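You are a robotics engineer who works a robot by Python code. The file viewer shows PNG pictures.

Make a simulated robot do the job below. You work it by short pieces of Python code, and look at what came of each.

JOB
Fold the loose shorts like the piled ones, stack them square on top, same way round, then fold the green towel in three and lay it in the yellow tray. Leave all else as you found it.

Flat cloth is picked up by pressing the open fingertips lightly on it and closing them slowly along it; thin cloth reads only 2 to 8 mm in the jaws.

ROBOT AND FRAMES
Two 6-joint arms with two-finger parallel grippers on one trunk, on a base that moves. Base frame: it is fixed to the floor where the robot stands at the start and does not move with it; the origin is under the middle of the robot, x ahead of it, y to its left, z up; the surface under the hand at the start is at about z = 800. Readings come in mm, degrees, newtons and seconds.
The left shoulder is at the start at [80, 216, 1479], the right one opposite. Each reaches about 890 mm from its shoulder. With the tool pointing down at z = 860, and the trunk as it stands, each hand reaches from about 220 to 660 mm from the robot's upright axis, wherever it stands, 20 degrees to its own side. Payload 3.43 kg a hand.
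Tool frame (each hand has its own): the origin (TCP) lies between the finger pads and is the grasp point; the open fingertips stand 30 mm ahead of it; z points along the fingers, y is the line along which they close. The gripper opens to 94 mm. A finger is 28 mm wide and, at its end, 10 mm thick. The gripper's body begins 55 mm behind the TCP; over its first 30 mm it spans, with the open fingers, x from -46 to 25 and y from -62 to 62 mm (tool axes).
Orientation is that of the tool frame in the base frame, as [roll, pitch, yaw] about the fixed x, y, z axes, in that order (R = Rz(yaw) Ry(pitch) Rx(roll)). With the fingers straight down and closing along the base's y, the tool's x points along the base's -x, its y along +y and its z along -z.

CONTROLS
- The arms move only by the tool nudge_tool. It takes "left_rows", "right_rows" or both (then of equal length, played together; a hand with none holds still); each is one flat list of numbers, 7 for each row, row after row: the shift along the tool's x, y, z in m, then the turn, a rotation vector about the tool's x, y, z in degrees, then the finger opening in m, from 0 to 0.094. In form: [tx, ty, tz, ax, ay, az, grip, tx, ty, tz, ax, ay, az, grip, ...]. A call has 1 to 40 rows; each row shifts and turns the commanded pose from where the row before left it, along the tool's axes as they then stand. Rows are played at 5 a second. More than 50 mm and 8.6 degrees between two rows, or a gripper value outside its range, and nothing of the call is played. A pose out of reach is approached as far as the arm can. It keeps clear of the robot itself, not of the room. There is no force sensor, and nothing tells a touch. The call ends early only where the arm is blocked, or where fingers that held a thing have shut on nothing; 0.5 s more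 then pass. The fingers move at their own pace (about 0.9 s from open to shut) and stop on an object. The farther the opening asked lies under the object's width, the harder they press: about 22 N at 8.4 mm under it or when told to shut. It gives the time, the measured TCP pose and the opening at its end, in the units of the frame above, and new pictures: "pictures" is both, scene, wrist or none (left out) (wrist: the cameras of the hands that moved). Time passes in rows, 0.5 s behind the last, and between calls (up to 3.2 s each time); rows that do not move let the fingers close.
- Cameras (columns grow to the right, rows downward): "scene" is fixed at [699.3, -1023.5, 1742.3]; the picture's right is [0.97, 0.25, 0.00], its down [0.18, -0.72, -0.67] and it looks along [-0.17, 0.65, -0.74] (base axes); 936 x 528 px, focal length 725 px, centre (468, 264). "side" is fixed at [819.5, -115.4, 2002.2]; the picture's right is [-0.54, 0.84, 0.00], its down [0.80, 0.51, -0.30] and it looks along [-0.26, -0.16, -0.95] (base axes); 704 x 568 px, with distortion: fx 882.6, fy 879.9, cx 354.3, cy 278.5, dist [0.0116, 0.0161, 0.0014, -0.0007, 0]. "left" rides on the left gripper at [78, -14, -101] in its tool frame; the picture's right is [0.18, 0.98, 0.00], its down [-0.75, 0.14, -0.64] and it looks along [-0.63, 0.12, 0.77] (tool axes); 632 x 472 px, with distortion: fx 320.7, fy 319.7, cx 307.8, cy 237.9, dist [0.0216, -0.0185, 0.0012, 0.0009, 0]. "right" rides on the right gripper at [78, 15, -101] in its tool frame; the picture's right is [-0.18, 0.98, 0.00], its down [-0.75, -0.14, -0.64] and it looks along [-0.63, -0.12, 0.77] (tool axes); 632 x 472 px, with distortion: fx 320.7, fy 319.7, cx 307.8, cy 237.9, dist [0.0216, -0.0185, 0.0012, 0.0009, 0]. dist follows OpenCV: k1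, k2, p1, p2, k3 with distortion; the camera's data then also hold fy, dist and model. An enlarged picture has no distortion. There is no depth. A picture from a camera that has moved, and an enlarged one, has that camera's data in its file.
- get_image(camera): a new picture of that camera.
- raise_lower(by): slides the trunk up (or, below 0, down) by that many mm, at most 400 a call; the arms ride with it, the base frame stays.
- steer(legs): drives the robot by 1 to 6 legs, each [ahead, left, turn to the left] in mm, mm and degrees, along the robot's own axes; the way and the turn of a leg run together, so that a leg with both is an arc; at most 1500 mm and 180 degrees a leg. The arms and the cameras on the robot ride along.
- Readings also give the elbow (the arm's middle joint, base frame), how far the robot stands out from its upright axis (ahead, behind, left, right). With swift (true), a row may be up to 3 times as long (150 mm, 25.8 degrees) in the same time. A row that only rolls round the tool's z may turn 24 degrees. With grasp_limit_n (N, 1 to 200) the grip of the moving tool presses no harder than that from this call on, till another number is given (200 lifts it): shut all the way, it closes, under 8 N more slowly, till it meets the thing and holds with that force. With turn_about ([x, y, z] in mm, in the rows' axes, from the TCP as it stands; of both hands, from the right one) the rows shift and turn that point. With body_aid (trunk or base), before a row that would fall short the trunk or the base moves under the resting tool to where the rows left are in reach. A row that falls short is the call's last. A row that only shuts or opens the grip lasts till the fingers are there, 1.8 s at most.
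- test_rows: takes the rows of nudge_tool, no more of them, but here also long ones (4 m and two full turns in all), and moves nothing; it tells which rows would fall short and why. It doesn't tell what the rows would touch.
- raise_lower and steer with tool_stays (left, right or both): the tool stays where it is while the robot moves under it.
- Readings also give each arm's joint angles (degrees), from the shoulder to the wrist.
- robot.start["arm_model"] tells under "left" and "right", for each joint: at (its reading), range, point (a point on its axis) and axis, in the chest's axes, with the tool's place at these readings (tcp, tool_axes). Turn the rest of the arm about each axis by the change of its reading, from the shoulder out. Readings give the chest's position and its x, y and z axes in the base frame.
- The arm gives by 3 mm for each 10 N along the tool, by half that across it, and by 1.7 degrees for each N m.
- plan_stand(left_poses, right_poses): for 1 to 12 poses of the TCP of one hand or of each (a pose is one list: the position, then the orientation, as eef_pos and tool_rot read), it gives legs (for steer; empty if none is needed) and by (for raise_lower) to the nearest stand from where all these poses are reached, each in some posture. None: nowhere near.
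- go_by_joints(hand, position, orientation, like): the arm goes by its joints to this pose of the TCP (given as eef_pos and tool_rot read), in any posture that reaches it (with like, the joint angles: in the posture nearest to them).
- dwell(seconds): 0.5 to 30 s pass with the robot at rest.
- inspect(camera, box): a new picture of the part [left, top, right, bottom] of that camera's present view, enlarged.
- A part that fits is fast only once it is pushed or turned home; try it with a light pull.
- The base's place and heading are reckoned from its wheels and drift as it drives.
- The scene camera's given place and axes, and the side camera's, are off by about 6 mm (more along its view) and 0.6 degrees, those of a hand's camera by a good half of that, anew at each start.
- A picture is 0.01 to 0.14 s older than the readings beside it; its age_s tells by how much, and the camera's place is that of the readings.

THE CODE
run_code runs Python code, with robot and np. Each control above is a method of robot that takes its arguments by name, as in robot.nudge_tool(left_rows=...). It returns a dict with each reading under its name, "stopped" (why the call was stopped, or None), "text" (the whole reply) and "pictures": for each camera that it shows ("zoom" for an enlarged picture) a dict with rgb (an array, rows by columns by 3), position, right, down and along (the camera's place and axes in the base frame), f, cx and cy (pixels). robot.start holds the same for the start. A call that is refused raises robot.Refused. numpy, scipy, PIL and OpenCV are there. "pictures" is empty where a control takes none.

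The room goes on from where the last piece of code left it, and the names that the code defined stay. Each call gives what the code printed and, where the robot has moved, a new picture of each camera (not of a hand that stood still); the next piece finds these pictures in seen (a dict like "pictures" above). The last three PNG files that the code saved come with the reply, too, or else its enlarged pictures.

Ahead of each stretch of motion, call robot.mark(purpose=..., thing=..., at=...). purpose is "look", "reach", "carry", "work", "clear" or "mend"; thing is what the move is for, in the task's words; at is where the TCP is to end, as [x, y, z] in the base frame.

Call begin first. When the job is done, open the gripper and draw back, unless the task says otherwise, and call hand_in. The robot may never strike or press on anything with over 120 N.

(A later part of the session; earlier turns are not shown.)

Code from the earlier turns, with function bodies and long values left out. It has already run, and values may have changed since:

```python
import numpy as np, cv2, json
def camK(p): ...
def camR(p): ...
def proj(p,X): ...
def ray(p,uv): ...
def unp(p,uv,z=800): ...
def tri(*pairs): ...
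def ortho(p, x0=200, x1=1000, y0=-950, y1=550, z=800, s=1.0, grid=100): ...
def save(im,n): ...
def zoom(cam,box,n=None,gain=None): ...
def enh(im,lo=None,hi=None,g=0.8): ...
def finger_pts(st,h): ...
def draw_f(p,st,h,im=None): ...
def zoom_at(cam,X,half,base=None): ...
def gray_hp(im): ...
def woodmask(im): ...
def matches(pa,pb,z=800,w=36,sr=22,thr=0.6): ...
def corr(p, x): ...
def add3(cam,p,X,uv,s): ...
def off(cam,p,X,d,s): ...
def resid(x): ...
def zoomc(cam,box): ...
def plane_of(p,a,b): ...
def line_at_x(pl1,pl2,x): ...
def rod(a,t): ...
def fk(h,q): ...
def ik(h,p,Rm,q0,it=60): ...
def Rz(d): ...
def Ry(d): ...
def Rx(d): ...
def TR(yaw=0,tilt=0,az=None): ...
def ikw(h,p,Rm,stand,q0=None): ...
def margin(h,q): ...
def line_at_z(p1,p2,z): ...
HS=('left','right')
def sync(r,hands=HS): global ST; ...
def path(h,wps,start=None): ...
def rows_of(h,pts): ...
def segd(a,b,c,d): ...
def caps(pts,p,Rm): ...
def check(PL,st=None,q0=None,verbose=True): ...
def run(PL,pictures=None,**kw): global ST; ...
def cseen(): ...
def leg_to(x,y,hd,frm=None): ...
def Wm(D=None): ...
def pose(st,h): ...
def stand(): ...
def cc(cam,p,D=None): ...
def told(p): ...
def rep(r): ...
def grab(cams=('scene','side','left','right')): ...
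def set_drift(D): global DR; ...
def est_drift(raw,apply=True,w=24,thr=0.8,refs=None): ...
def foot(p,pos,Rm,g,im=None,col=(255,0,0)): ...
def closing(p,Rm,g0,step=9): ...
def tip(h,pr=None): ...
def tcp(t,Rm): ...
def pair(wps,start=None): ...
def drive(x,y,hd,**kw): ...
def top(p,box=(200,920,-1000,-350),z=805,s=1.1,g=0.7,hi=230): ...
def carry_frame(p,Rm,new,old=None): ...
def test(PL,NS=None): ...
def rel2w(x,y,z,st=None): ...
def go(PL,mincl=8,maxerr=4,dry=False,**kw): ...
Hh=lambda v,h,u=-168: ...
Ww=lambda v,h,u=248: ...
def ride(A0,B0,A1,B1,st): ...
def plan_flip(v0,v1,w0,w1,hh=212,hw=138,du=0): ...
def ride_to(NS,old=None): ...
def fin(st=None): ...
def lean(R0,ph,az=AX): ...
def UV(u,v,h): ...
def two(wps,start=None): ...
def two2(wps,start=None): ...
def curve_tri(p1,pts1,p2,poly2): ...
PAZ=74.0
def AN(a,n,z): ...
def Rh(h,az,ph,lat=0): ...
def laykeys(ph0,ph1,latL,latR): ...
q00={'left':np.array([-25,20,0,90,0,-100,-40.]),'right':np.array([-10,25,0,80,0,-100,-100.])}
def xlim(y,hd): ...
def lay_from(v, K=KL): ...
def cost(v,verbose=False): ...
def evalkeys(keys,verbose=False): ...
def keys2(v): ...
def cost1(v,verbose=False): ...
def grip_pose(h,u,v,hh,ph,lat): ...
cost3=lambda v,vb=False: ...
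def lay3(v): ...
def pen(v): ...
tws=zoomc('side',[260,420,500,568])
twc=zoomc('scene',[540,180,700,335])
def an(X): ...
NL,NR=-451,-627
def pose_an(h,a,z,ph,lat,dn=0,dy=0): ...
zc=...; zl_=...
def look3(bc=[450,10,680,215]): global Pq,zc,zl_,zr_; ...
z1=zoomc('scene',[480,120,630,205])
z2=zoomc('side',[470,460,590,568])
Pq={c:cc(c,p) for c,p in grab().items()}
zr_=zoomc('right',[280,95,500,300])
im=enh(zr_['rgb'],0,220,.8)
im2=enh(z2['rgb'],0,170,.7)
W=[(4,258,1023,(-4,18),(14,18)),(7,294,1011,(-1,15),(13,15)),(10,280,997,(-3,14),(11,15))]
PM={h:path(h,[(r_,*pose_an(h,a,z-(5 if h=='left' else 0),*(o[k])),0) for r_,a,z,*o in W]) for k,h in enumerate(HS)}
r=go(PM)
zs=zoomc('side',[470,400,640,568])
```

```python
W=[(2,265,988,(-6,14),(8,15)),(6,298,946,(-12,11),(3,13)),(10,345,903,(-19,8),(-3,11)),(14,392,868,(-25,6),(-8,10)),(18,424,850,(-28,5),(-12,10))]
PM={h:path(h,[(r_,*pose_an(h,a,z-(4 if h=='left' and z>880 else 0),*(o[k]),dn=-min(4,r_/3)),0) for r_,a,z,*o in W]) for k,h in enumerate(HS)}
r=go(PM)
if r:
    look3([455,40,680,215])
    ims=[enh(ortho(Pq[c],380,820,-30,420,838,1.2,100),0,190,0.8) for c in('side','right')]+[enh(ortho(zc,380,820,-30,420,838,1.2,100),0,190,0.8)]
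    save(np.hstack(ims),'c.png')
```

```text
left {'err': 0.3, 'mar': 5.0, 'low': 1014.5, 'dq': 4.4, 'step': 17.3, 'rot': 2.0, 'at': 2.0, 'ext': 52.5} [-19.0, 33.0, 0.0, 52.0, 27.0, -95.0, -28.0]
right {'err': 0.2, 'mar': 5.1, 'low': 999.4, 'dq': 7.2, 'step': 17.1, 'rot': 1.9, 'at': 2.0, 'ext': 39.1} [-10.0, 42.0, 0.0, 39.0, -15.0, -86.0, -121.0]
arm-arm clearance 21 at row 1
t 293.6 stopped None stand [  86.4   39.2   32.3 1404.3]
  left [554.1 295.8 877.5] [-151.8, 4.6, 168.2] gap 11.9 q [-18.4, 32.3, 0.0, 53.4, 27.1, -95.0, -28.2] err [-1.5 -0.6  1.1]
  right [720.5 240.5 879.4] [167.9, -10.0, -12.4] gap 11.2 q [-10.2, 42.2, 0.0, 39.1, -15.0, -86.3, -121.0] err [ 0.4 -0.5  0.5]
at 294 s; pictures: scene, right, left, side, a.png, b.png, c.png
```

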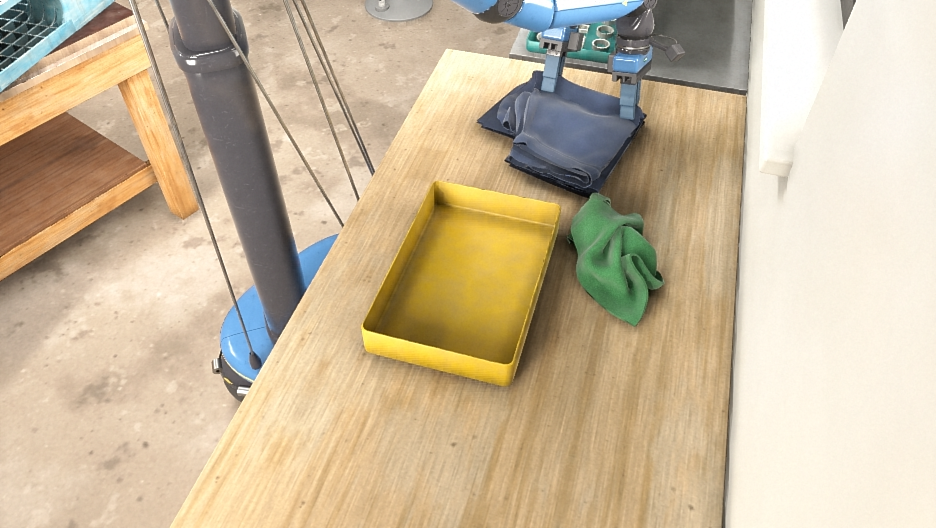

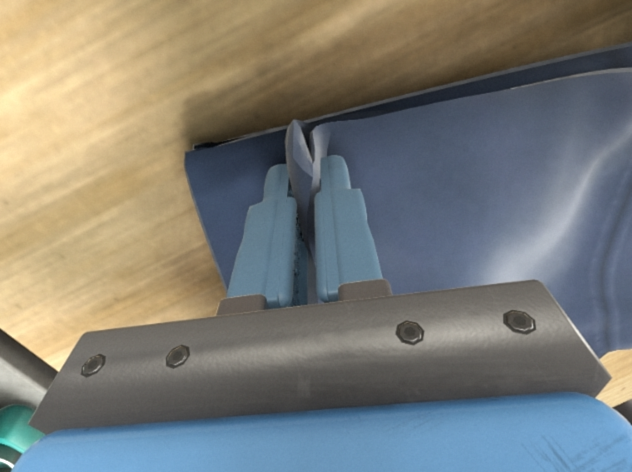

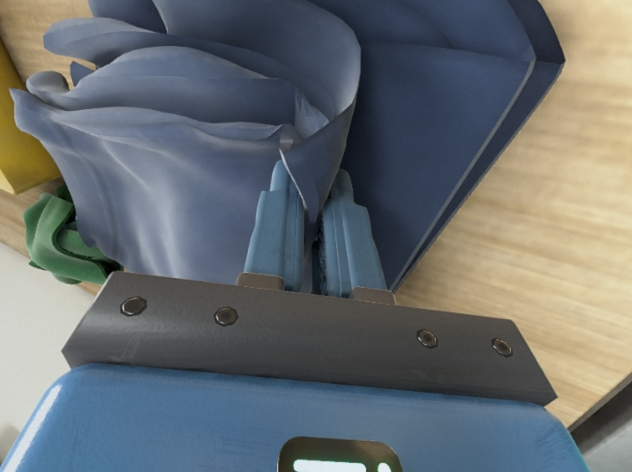

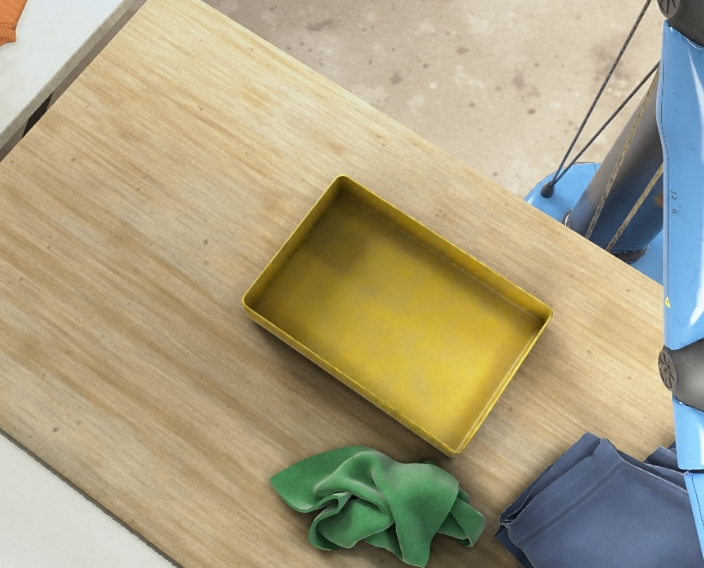

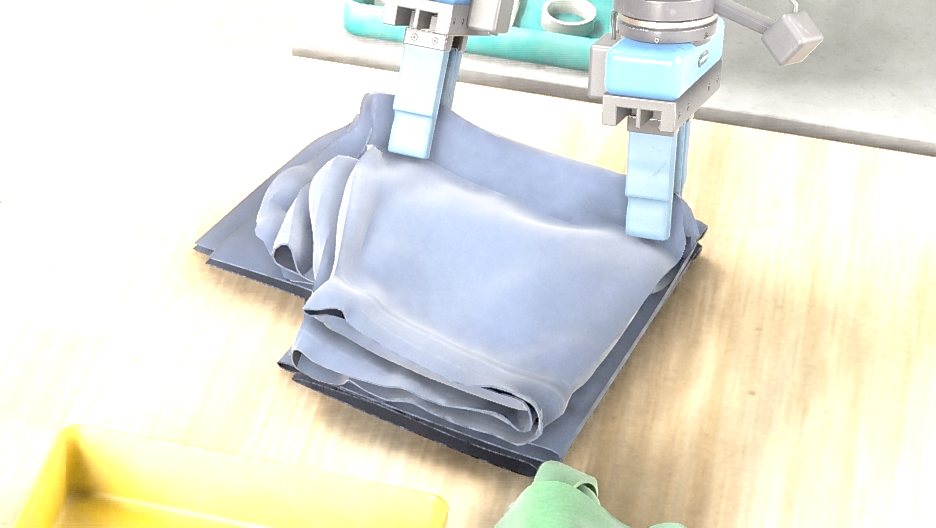

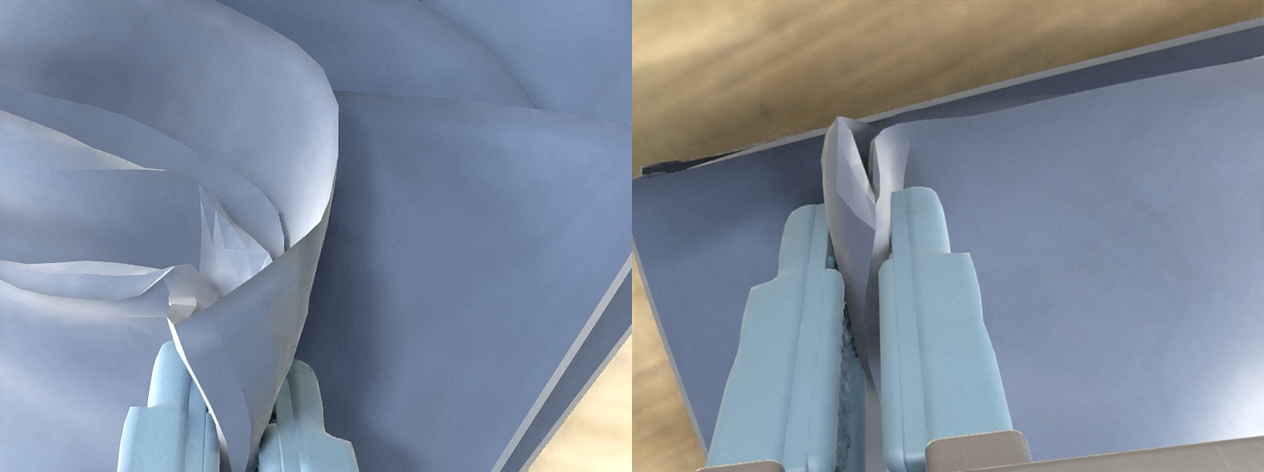

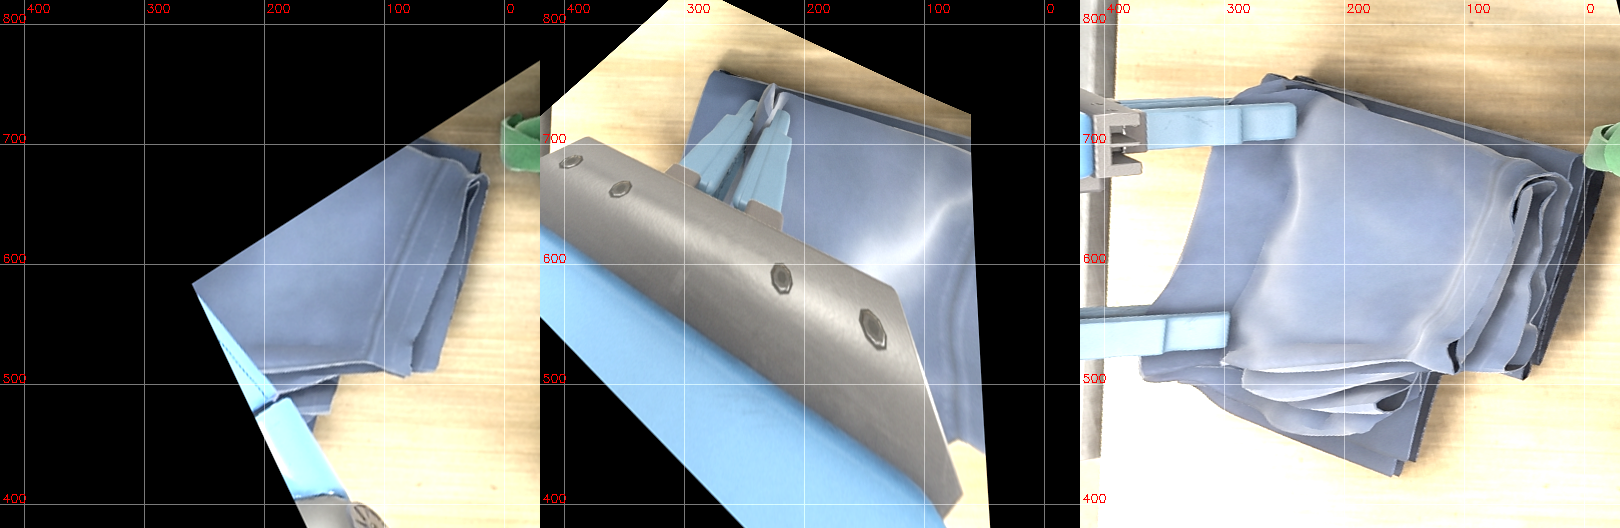

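```python
W=[(3,438,846,(-28,5),(-12,10),0),(4,438,846,(-28,5),(-12,10),20),(8,458,851,(-19,4),(-5,9),54)]
PM={h:path(h,[(r_,*pose_an(h,a,z,*(o[k]),dn=-4),o[2]) for r_,a,z,*o in W]) for k,h in enumerate(HS)}
check(PM)
r=go({h:PM[h][:3] for h in HS})
if r:
    robot.mark(purpose='clear',thing='folded shorts',at=told(AN(470,NL,930)))
    r=go({h:PM[h][3:] for h in HS})
if r: look3([455,40,680,215])
```

```text
left {'err': 0.2, 'mar': 20.7, 'low': 1066.7, 'dq': 2.8, 'step': 7.0, 'rot': 3.1, 'at': 0.0, 'ext': 47.8} [-19.0, 33.0, 0.0, 55.0, 19.0, -94.0, -29.0]
right {'err': 0.1, 'mar': 23.9, 'low': 1114.3, 'dq': 5.7, 'step': 7.0, 'rot': 2.4, 'at': 4.0, 'ext': 25.9} [-10.0, 45.0, 0.0, 35.0, -10.0, -80.0, -120.0]
arm-arm clearance 66 at row 1
left {'err': 0.2, 'mar': 20.7, 'low': 1067.7, 'dq': 2.1, 'step': 7.0, 'rot': 0.0, 'at': 0.0, 'ext': 47.8} [-17.0, 35.0, 0.0, 48.0, 27.0, -93.0, -31.0]
right {'err': 0.0, 'mar': 23.9, 'low': 1114.3, 'dq': 5.7, 'step': 7.0, 'rot': 0.0, 'at': 1.0, 'ext': 25.9} [-11.0, 49.0, 0.0, 26.0, -15.0, -80.0, -119.0]
arm-arm clearance 66 at row 1
t 294.4 stopped None stand [  86.    39.3   32.3 1404.3]
  left [557.8 309.2 874.6] [-151.4, 4.6, 168.2] gap 12.2 q [-17.1, 34.4, 0.0, 49.1, 27.1, -93.8, -30.4] err [-1.7 -0.6  2.2]
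  right [723.8 253.2 876.4] [167.7, -10.0, -12.3] gap 11.6 q [-10.9, 47.7, 0.0, 28.0, -15.2, -81.2, -118.8] err [-0.1 -1.3  1.5]
left {'err': 0.1, 'mar': 21.4, 'low': 1067.1, 'dq': 2.8, 'step': 5.9, 'rot': 3.1, 'at': 1.0, 'ext': 47.6} [-19.0, 33.0, 0.0, 54.0, 19.0, -94.0, -29.0]
right {'err': 0.2, 'mar': 23.9, 'low': 1118.7, 'dq': 3.6, 'step': 6.0, 'rot': 2.4, 'at': 0.0, 'ext': 25.9} [-10.0, 45.0, 0.0, 35.0, -10.0, -80.0, -120.0]
arm-arm clearance 66 at row 0
t 296.6 stopped None stand [  87.3   40.1   32.3 1404.2]
  left [563.7 325.2 879. ] [-161.0, 3.6, 167.2] gap 54.4 q [-18.7, 32.9, 0.0, 55.2, 18.4, -94.0, -28.3] err [-0.5  0.4 -0.3]
  right [730.1 270.3 879.8] [174.9, -9.0, -13.8] gap 53.7 q [-10.1, 44.6, 0.0, 35.6, -10.5, -79.9, -120.1] err [ 1.1  0.2 -0.7]
at 297 s; pictures: scene, right, left, side, a.png, b.png
```

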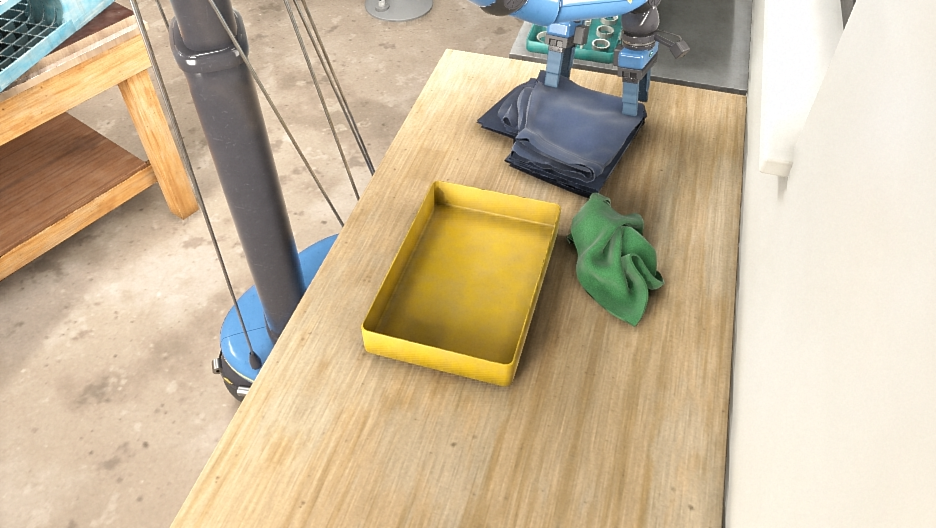

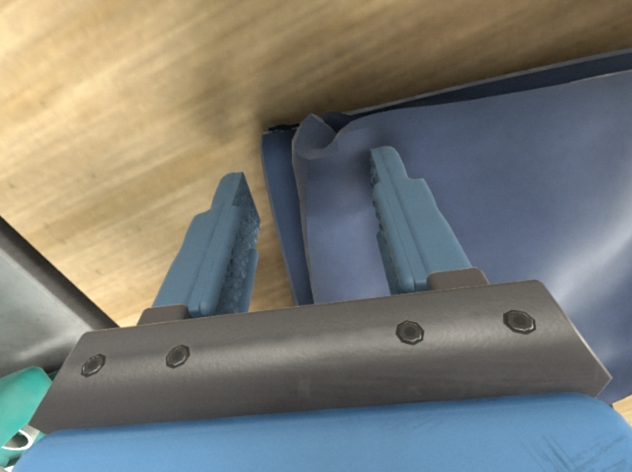

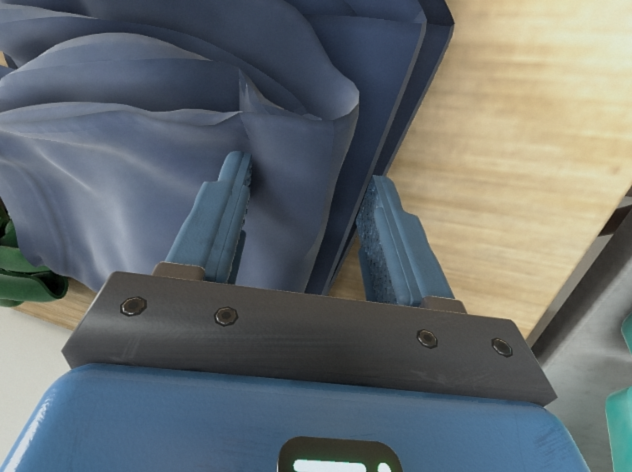

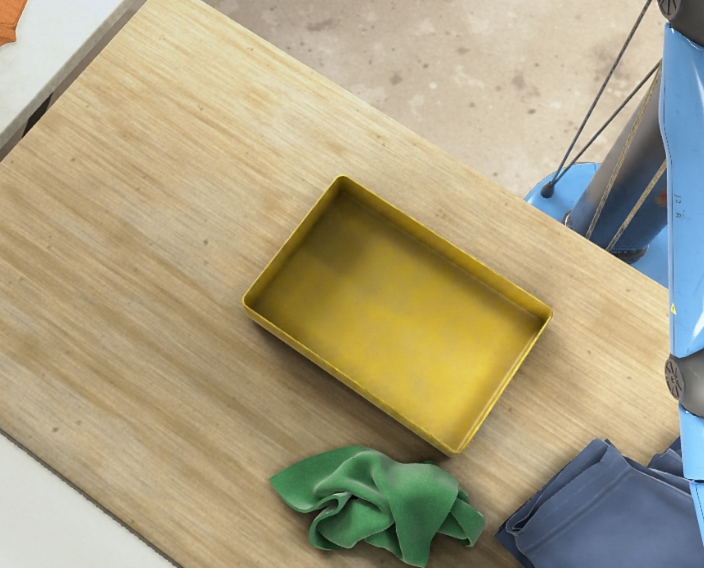

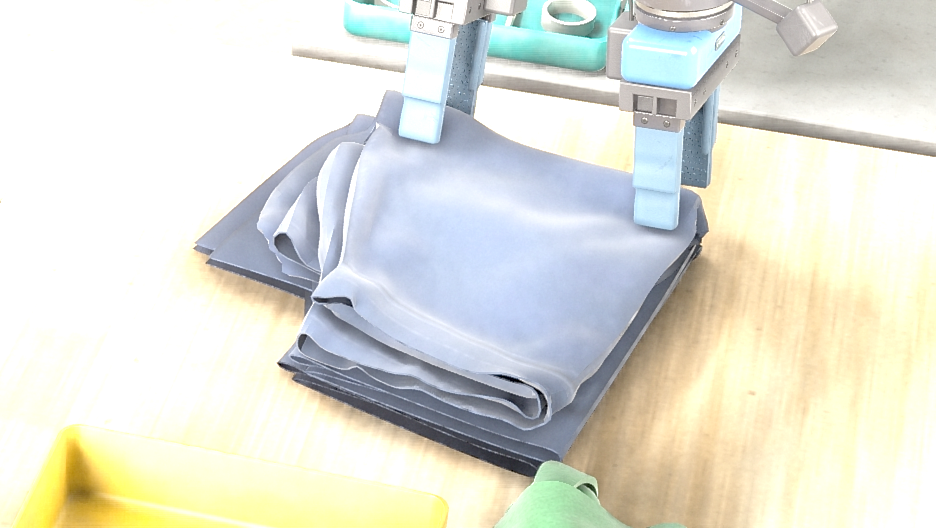

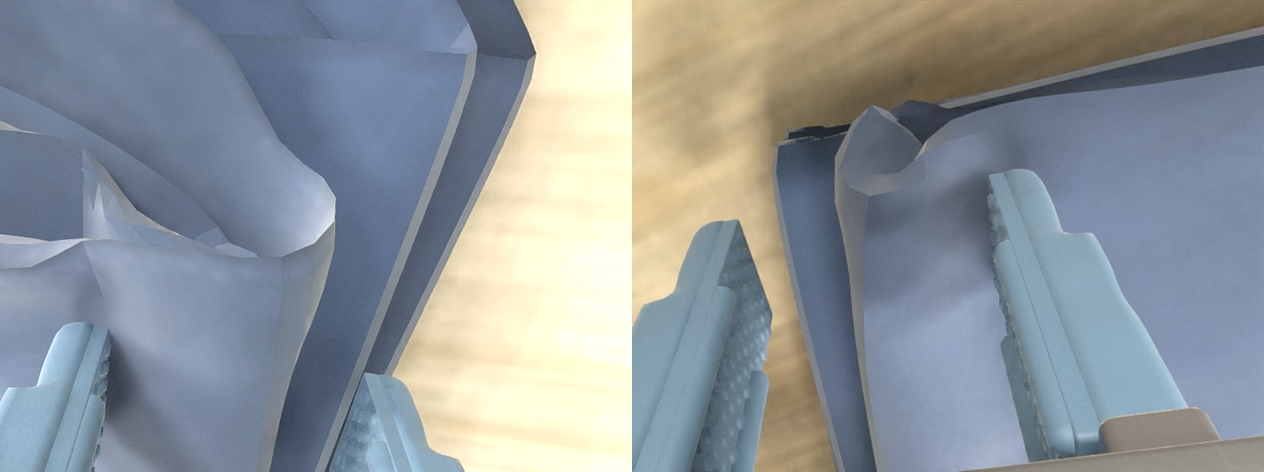

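```python
W=[(3,460,895,(-15,5),(-3,10),54),(7,440,955,(-10,10),(3,13),54)]
PM={h:path(h,[(r_,*pose_an(h,a,z,*(o[k]),dn=-4),o[2]) for r_,a,z,*o in W]) for k,h in enumerate(HS)}
r=go(PM)
if r:
    Pq={c:cc(c,p) for c,p in grab().items()}
    zc=zoomc('scene',[465,65,665,205]);save(enh(zc['rgb'],0,170,.7),'a.png')
    ims=[enh(ortho(Pq[c],380,820,-30,420,838,1.2,100),0,190,0.8) for c in('side','left','right')]
    save(np.hstack(ims),'c.png')
```

```text
left {'err': 0.2, 'mar': 7.6, 'low': 1039.0, 'dq': 6.3, 'step': 21.3, 'rot': 2.3, 'at': 0.0, 'ext': 57.9} [-23.0, 26.0, 0.0, 87.0, 14.0, -107.0, -20.0]
right {'err': 0.2, 'mar': 15.9, 'low': 1061.3, 'dq': 8.3, 'step': 21.1, 'rot': 2.2, 'at': 6.0, 'ext': 40.0} [-9.0, 32.0, 0.0, 77.0, -9.0, -99.0, -125.0]
arm-arm clearance 57 at row 6
t 298.6 stopped None stand [  87.4   40.4   32.3 1404.2]
  left [554.7 304.8 983.9] [-169.6, 9.8, 167.4] gap 54.4 q [-22.6, 25.7, 0.0, 87.1, 14.1, -107.6, -19.9] err [-0.4  0.9 -0.2]
  right [722.2 249.8 983.8] [-177.0, -12.8, -15.2] gap 53.7 q [-8.7, 32.2, 0.0, 76.5, -9.2, -99.1, -124.9] err [ 1.3  0.4 -0.4]
at 299 s; pictures: scene, right, left, side, a.png, c.png
```

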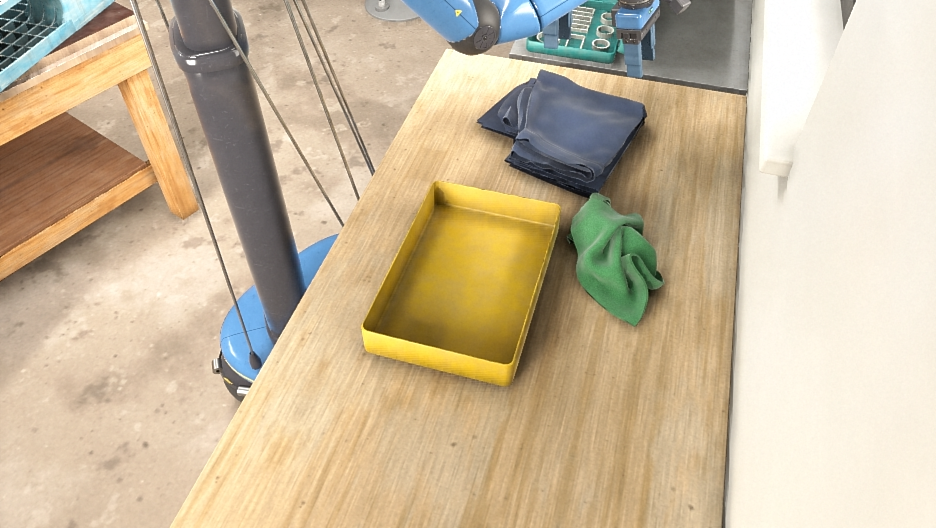

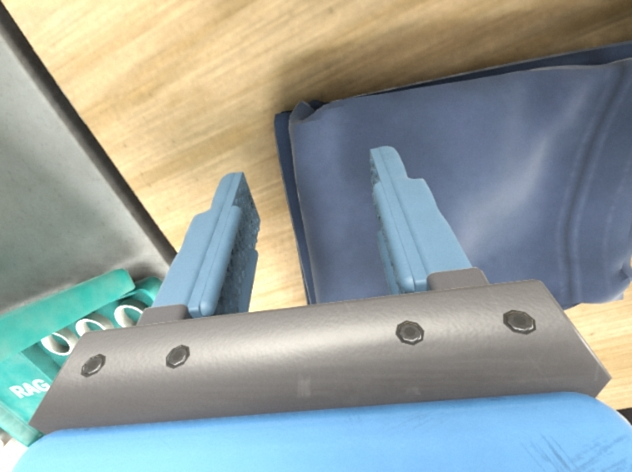

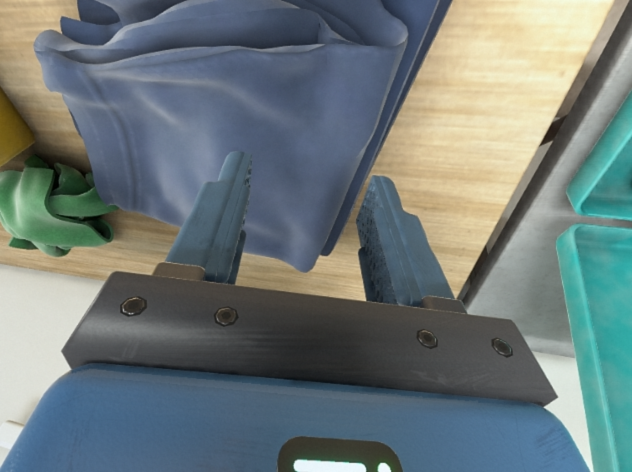

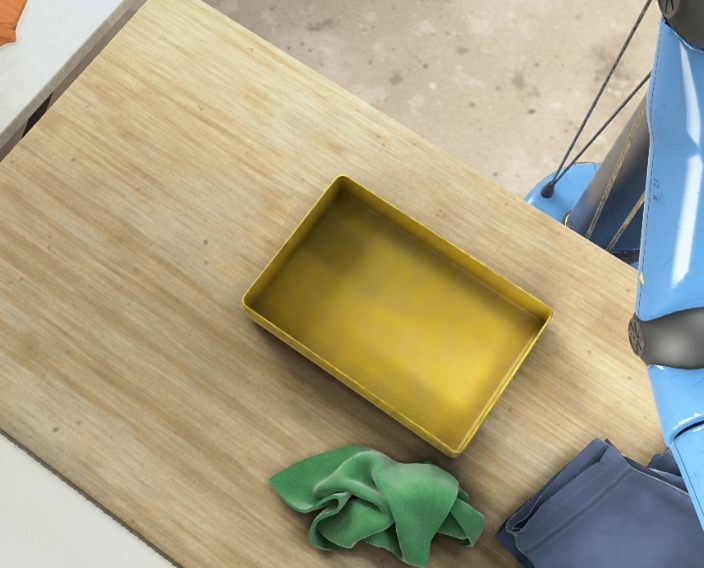

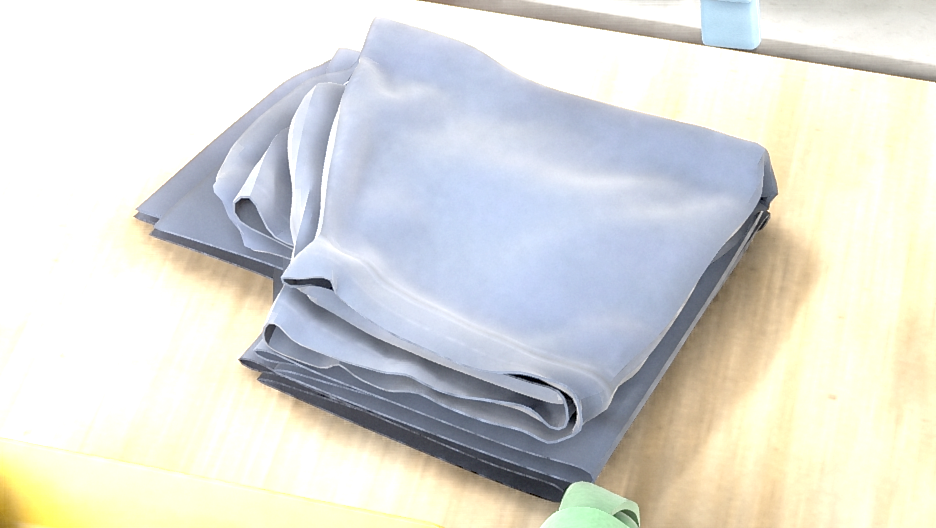

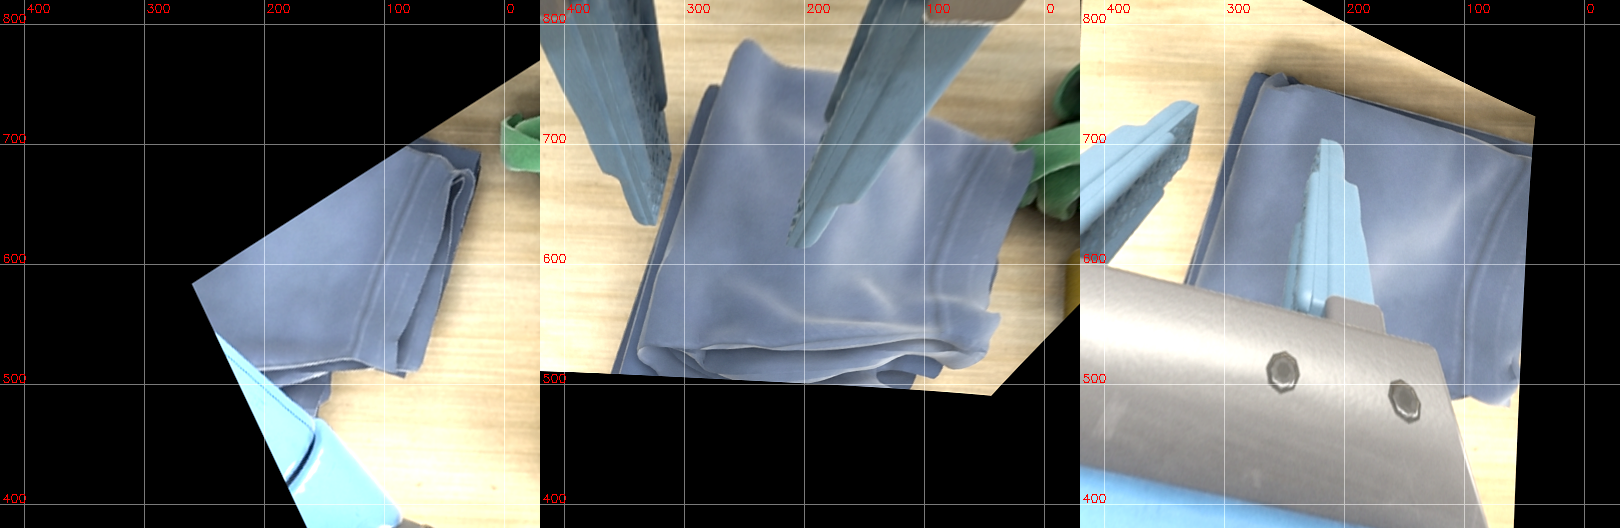

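```python
zs=zoomc('side',[490,420,704,568]);save(enh(zs['rgb'],0,170,.7),'b.png')
zl_=zoomc('left',[20,0,440,280]);save(enh(zl_['rgb'],0,170,.7),'c.png')
def epi(p1,uvs,p2,im,zs_=range(820,920,10)):
    cols=[(255,0,0),(0,200,0),(0,0,255),(255,0,255),(255,128,0),(0,200,200),(255,255,0)]
    for uv,col in zip(uvs,cols):
        for z in zs_:
            q=proj(p2,unp(p1,uv,z))[0];cv2.circle(im,(int(q[0]),int(q[1])),2,col,-1)
            if z%20==0: cv2.putText(im,str(z),(int(q[0])+4,int(q[1])),0,0.35,col,1)
    return im
U=[(282,279),(375,20),(265,335),(243,197),(765,148),(572,400),(345,85)]
save(epi(zc,U,zs,enh(zs['rgb'],0,170,.7)),'b.png');save(epi(zc,U,zl_,enh(zl_['rgb'],0,170,.7)),'c.png')
```

```text
at 299 s; pictures: b.png, c.png
```

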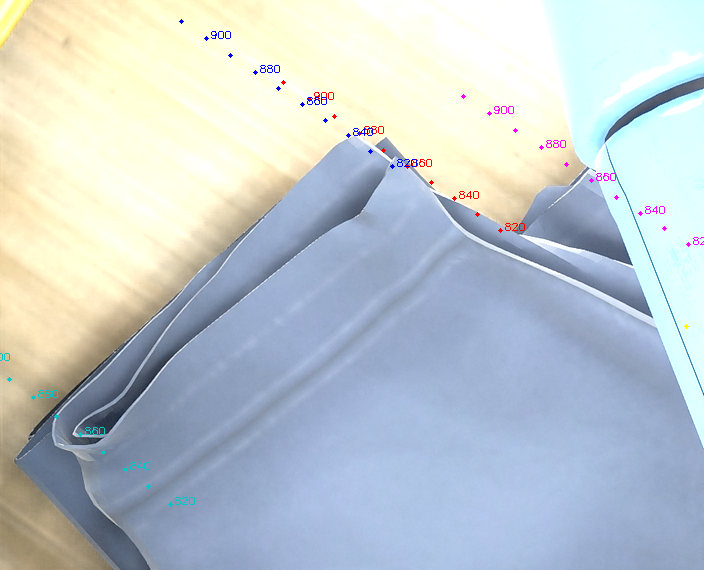

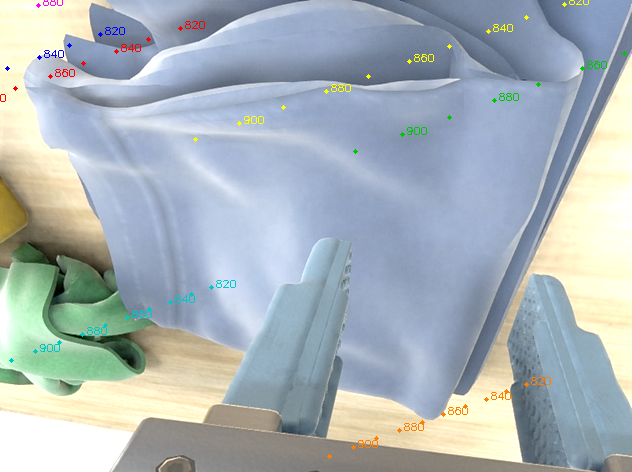

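```python
t1=zoomc('scene',[600,230,690,330]);t2=zoomc('side',[290,480,390,568]);t3=zoomc('side',[400,440,500,540]);t4=zoomc('left',[0,145,130,265])
save(t1['rgb'],'a.png');save(np.hstack([t2['rgb'],t3['rgb']]),'b.png');save(enh(t4['rgb'],0,170,.7),'c.png')
```

```text
at 299 s; pictures: a.png, b.png, c.png
```

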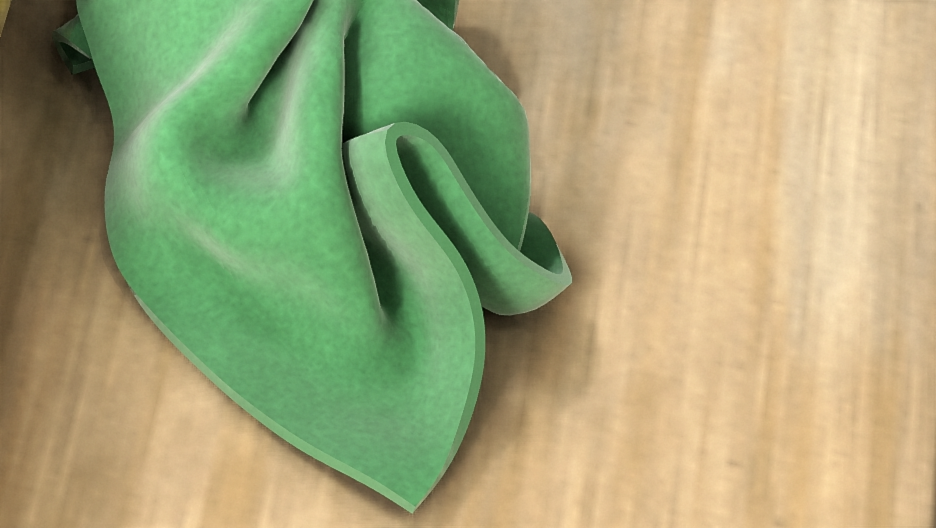

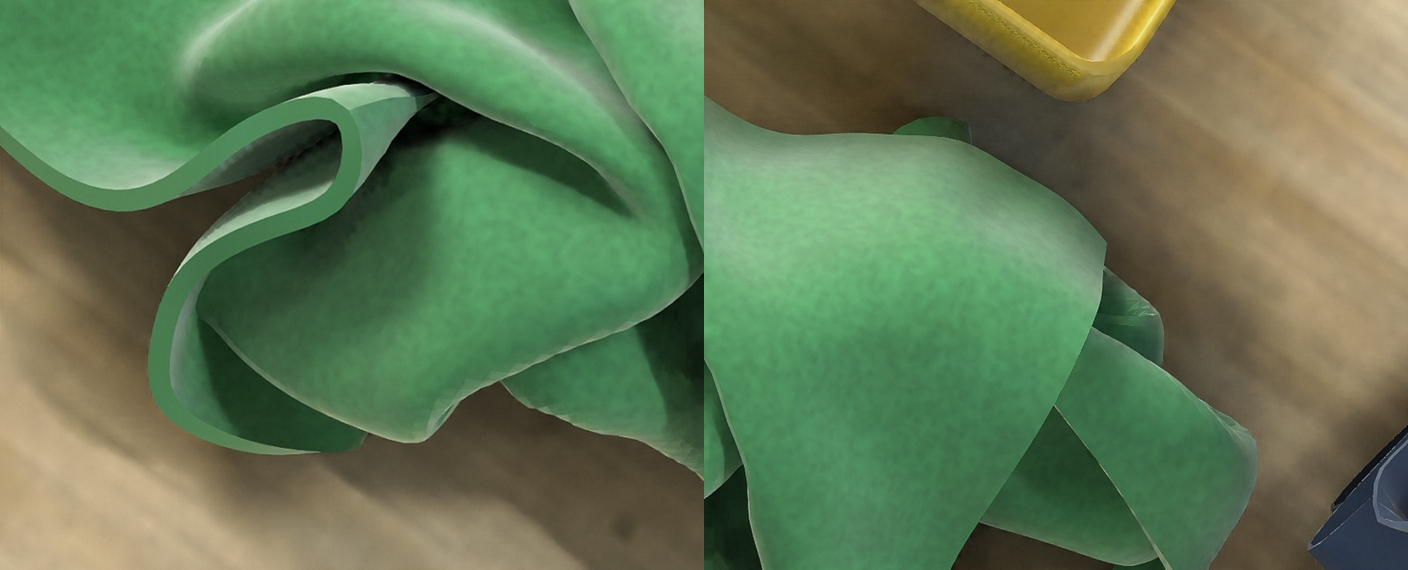

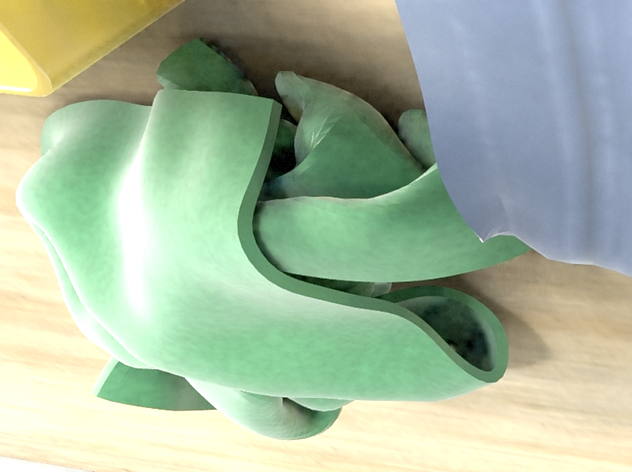

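```python
XA,e=tri((tws,(27,304)),(twc,(517,499)));print('A',XA,e)
XB,e=tri((t3,(403,243)),(t4,(280,102)));print('B',XB,e)
print('B2',tri((tws,(582,318)),(t4,(280,102))))
def curve3(p1,pts1,p2,poly2):
    poly2=np.array(poly2,float);seg=np.vstack([np.linspace(a,b,25) for a,b in zip(poly2[:-1],poly2[1:])]);out=[]
    for uv in pts1:
        best=min((tri((p1,uv),(p2,w)) for w in seg),key=lambda t:t[1][0]);print(uv,best);out.append(best[0])
    return np.array(out)
E1=curve3(tws,[(27,304),(85,268),(150,238),(215,217),(275,207),(330,217),(385,242),(430,258),(500,260),(545,285),(582,318)],twc,[(517,499),(460,467),(400,425),(350,375),(325,338),(319,300),(325,255),(312,210),(301,165),(307,130),(330,102),(345,90)])
print(np.linalg.norm(np.diff(E1,axis=0),axis=1).sum())
print('edge from B');E2=curve3(t3,[(403,243),(396,305),(370,375),(320,455),(276,522),(250,565)],t4,[(280,102),(268,160),(250,215),(255,255),(290,282),(350,300),(410,318),(450,355),(490,380)])
a=enh(ortho(tws,600,880,-300,30,830,2.2,50),0,220,0.9);b=enh(ortho(twc,600,880,-300,30,830,2.2,50),0,220,0.9)
save(np.hstack([a,b]),'a.png')
```

```text
A [ 787.6 -266.4  805. ] [0.2, 0.2]
B [658.9 -50.3 823.5] [1.1, 1.1]
B2 (array([659.7, -50.5, 823.1]), [0.5, 0.5])
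(27, 304) (array([ 787.6, -266.4,  805. ]), [0.2, 0.2])
(85, 268) (array([ 759.7, -253.1,  804.3]), [0.1, 0.1])
(150, 238) (array([ 732.4, -235.6,  803.2]), [0.0, 0.0])
(215, 217) (array([ 708.5, -215.6,  803.9]), [0.2, 0.2])
(275, 207) (array([ 689.7, -194.6,  805.6]), [0.1, 0.1])
(330, 217) (array([ 680.1, -170.7,  806.5]), [0.0, 0.0])
(385, 242) (array([ 677.2, -143.2,  814.8]), [0.0, 0.0])
(430, 258) (array([ 671.8, -122.2,  810. ]), [0.1, 0.1])
(500, 260) (array([664.1, -95.9, 874.3]), [0.0, 0.0])
(545, 285) (array([655.4, -72.2, 821.2]), [0.0, 0.0])
(582, 318) (array([654. , -48.8, 785.1]), [0.0, 0.0])
371.3578213717847
edge from B
(403, 243) (array([658.9, -50.3, 823.5]), [1.1, 1.1])
(396, 305) (array([674.1, -46.7, 849.2]), [0.0, 0.0])
(370, 375) (array([691.9, -44.7, 862.6]), [0.1, 0.1])
(320, 455) (array([711.8, -44.8, 853.9]), [0.1, 0.1])
(276, 522) (array([728.6, -45. , 843.7]), [0.0, 0.0])
(250, 565) (array([739.1, -44.9, 837.9]), [0.2, 0.2])
at 299 s; pictures: a.png
```

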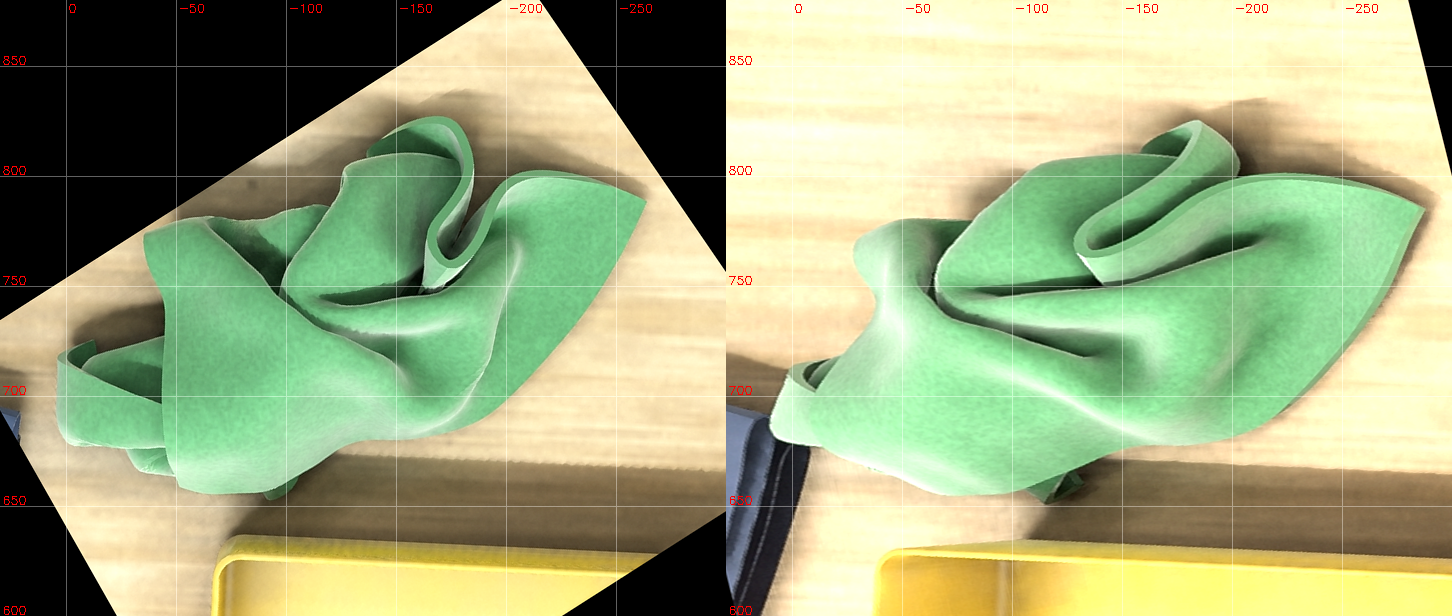

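```python
robot.mark(purpose='work',thing='folded shorts: pat flat on the pile',at=told(AN(325,-494,868)))
def pa(h,a,n,z,ph,lat):
    Rm=Rh(h,PAZ,ph,lat);return tcp(AN(a,n,z),Rm),Rm
PM={'left':path('left',[(6,*pa('left',335,-490,895,0,8),88),(11,*pa('left',328,-490,839,4,5),88),(13,None,None,88)]),
    'right':path('right',[(6,*pa('right',305,-622,895,5,8),82),(11,*pa('right',294,-622,833,4,6),82),(13,None,None,82)])}
go(PM,dry=True)
```

```text
left {'err': 0.2, 'mar': 8.2, 'low': 1032.5, 'dq': 4.1, 'step': 30.3, 'rot': 2.3, 'at': 0.0, 'ext': 68.0} [-43.0, 25.0, 0.0, 68.0, -4.0, -88.0, -5.0]
right {'err': 0.0, 'mar': 13.5, 'low': 1002.6, 'dq': 5.2, 'step': 34.7, 'rot': 1.2, 'at': 11.0, 'ext': 79.0} [4.0, 12.0, 0.0, 86.0, -1.0, -91.0, -136.0]
arm-arm clearance 18 at row 10
dry ok
at 299 s; pictures: scene, side
```

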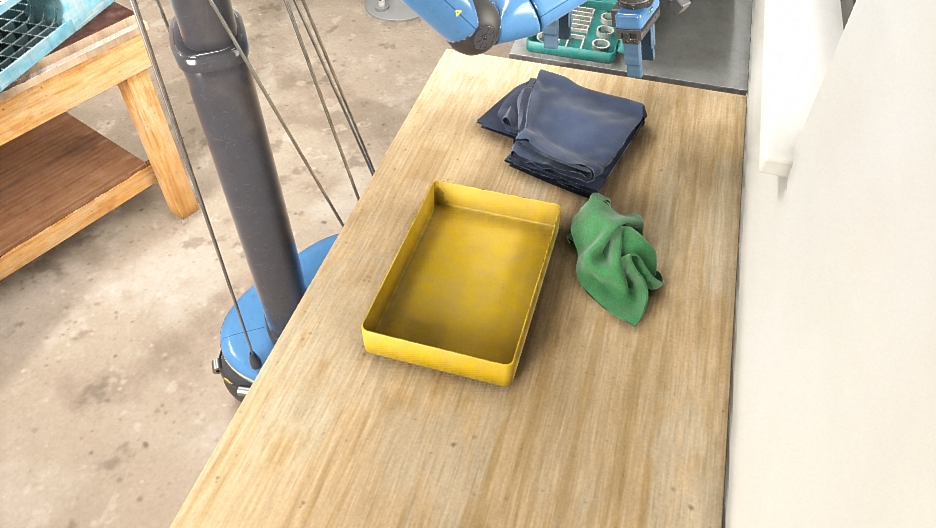

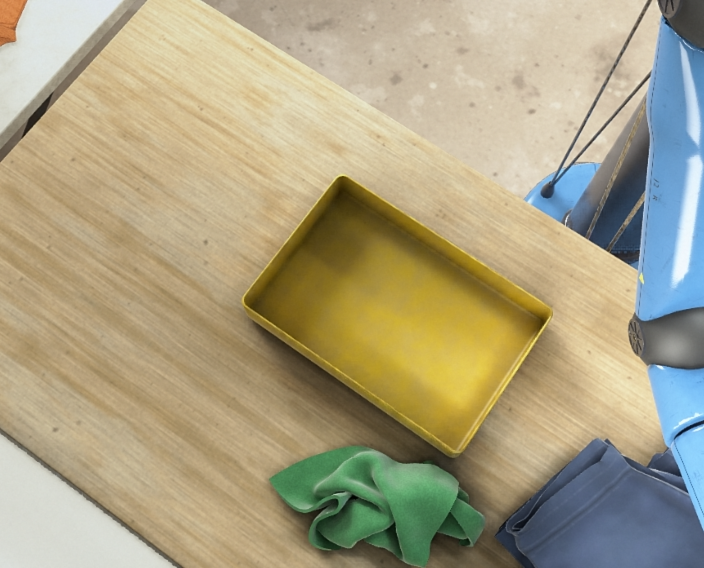

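```python
print({h:[j['range'] for j in robot.start['arm_model'][h]['joints']] if 'joints' in robot.start['arm_model'][h] else robot.start['arm_model'][h].keys() for h in HS})
NSA=(103,-232,10,stand()[3])
SA=68.
sA=np.array([np.cos(np.radians(SA)),np.sin(np.radians(SA)),0]);wA=np.array([-sA[1],sA[0],0])
gA=XA*[1,1,0]+sA*10+wA*20
RA=TR(SA+90,4,-10)
pr_=carry_frame(tcp(gA+[0,0,935],RA),RA,NSA)
RLw=TR(NSA[2],48,NSA[2]-12);pl_=carry_frame(rel2w(470,175,1075,NSA),RLw,NSA)
PO={'left':path('left',[(3,*pa('left',328,-490,888,3,6),88),(8,*pa('left',385,-425,965,8,12),76),(20,*pl_,50)],PM['left'][-1]),
    'right':path('right',[(3,*pa('right',296,-622,888,4,7),82),(13,*pr_,56)],PM['right'][-1])}
check({h:PM[h]+PO[h] for h in HS})
print(test({h:PM[h]+PO[h] for h in HS})['text'][:300])
for cz in(1404,1385,1370):
    qq,ep,er,_=ikw('right',tcp(gA+[0,0,802],RA),RA,NSA[:3]+(cz,),q00['right']);print(cz,round(ep,1),qq.round())
print(pl_[0],pr_[0])
```

```text
{'left': dict_keys(['at', 'range', 'point', 'axis', 'slides', 'tcp', 'tool_axes']), 'right': dict_keys(['at', 'range', 'point', 'axis', 'slides', 'tcp', 'tool_axes'])}
left {'err': 0.2, 'mar': 7.5, 'low': 985.1, 'dq': 6.5, 'step': 30.3, 'rot': 6.8, 'at': 31.0, 'ext': 68.0} [-2.0, -10.0, 0.0, 139.0, 7.0, -81.0, 4.0]
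right {'err': 0.1, 'mar': 11.7, 'low': 1002.6, 'dq': 5.2, 'step': 34.7, 'rot': 2.4, 'at': 16.0, 'ext': 64.6} [-9.0, 37.0, 0.0, 65.0, -2.0, -99.0, -139.0]
arm-arm clearance 18 at row 10
every row is in reach
1404 0.1 [  -9.   43.    0.   29.   -2.  -69. -138.]
1385 0.0 [  -9.   41.    0.   38.   -2.  -75. -139.]
1370 0.0 [  -9.   39.    0.   44.   -2.  -79. -139.]
[ 391.43764597  439.30065027 1075.        ] [711.93132756 277.43380424 964.92692151]
at 299 s; pictures: scene, side
```

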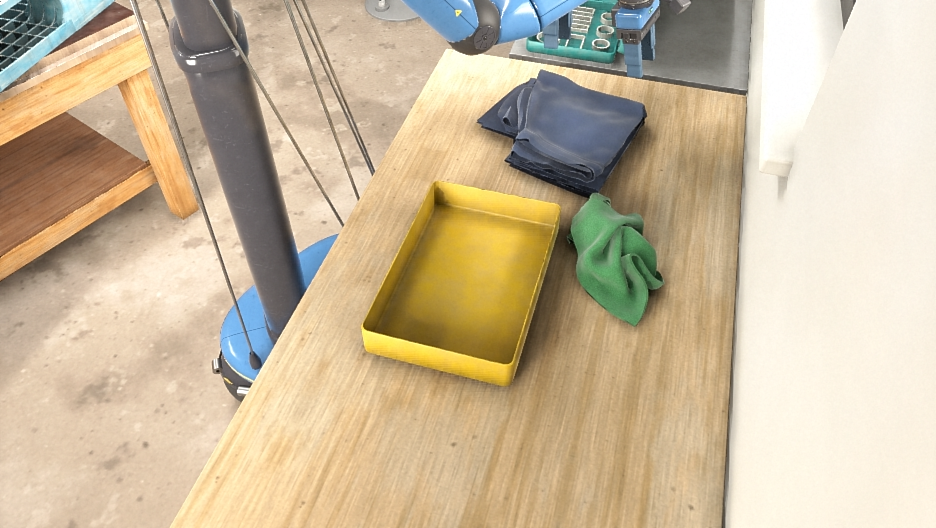

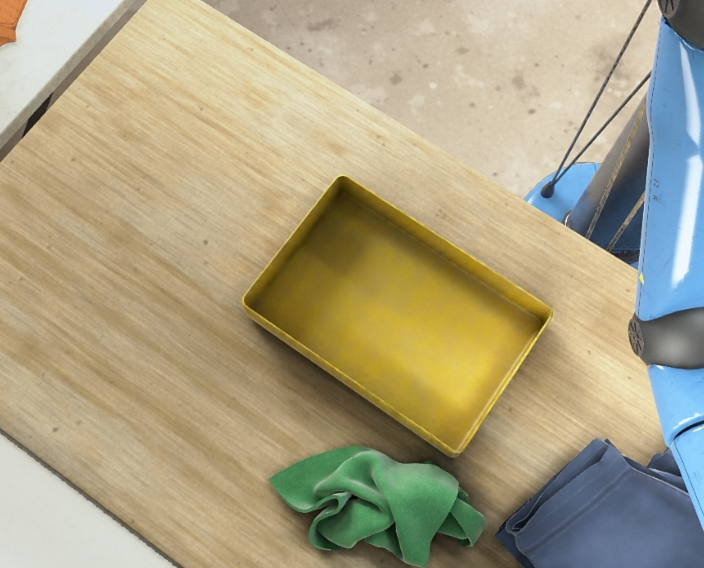

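```python
pl_=carry_frame(rel2w(465,135,1070,NSA),RLw,NSA)
r=go(PM)
if r:
    robot.mark(purpose='reach',thing='green towel: free corner',at=told(gA+[0,0,832]))
    PO={'left':path('left',[(3,*pa('left',328,-490,888,3,6),88),(8,*pa('left',380,-430,965,8,12),76),(19,*pl_,50)]),
        'right':path('right',[(3,*pa('right',296,-622,888,4,7),82),(13,*pr_,56)])}
    r=go(PO)
    zc=zoomc('scene',[465,65,665,205]);save(enh(zc['rgb'],0,170,.7),'a.png')
```

```text
left {'err': 0.2, 'mar': 8.2, 'low': 1032.5, 'dq': 4.1, 'step': 30.3, 'rot': 2.3, 'at': 0.0, 'ext': 68.0} [-43.0, 25.0, 0.0, 68.0, -4.0, -88.0, -5.0]
right {'err': 0.0, 'mar': 13.5, 'low': 1002.6, 'dq': 5.2, 'step': 34.7, 'rot': 1.2, 'at': 11.0, 'ext': 79.0} [4.0, 12.0, 0.0, 86.0, -1.0, -91.0, -136.0]
arm-arm clearance 18 at row 10
t 301.3 stopped None stand [  84.    40.1   32.3 1404.6]
  left [558.1 179.4 874.9] [176.0, 5.4, 165.2] gap 87.4 q [-43.0, 25.2, 0.0, 68.8, -3.5, -88.3, -5.5] err [-0.2  0.5  6.1]
  right [676.3 112.1 871.5] [-175.9, -6.5, -14.9] gap 81.3 q [4.2, 12.4, 0.0, 86.9, -1.6, -91.9, -135.8] err [1.  2.1 8.7]
left {'err': 0.0, 'mar': 8.0, 'low': 985.5, 'dq': 6.4, 'step': 25.7, 'rot': 7.4, 'at': 18.0, 'ext': 68.9} [-12.0, -10.0, 0.0, 138.0, 0.0, -80.0, 12.0]
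right {'err': 0.1, 'mar': 12.0, 'low': 1004.1, 'dq': 5.1, 'step': 25.4, 'rot': 2.4, 'at': 3.0, 'ext': 63.5} [-9.0, 38.0, 0.0, 64.0, -2.0, -98.0, -140.0]
arm-arm clearance 18 at row 0
t 306.0 stopped None stand [  87.1   40.4   32.3 1404.2]
  left [ 407.1  403.5 1069.5] [-166.9, 46.6, -140.4] gap 49.0 q [-11.5, -11.1, 0.0, 138.9, 0.4, -79.9, 11.7] err [-1.4  0.7 -0.5]
  right [712.9 277.7 964.9] [-179.1, -3.9, 1.6] gap 55.8 q [-8.8, 37.7, 0.0, 64.3, -1.9, -98.4, -139.3] err [ 1.   0.3 -0. ]
at 306 s; pictures: scene, right, left, side, a.png
```

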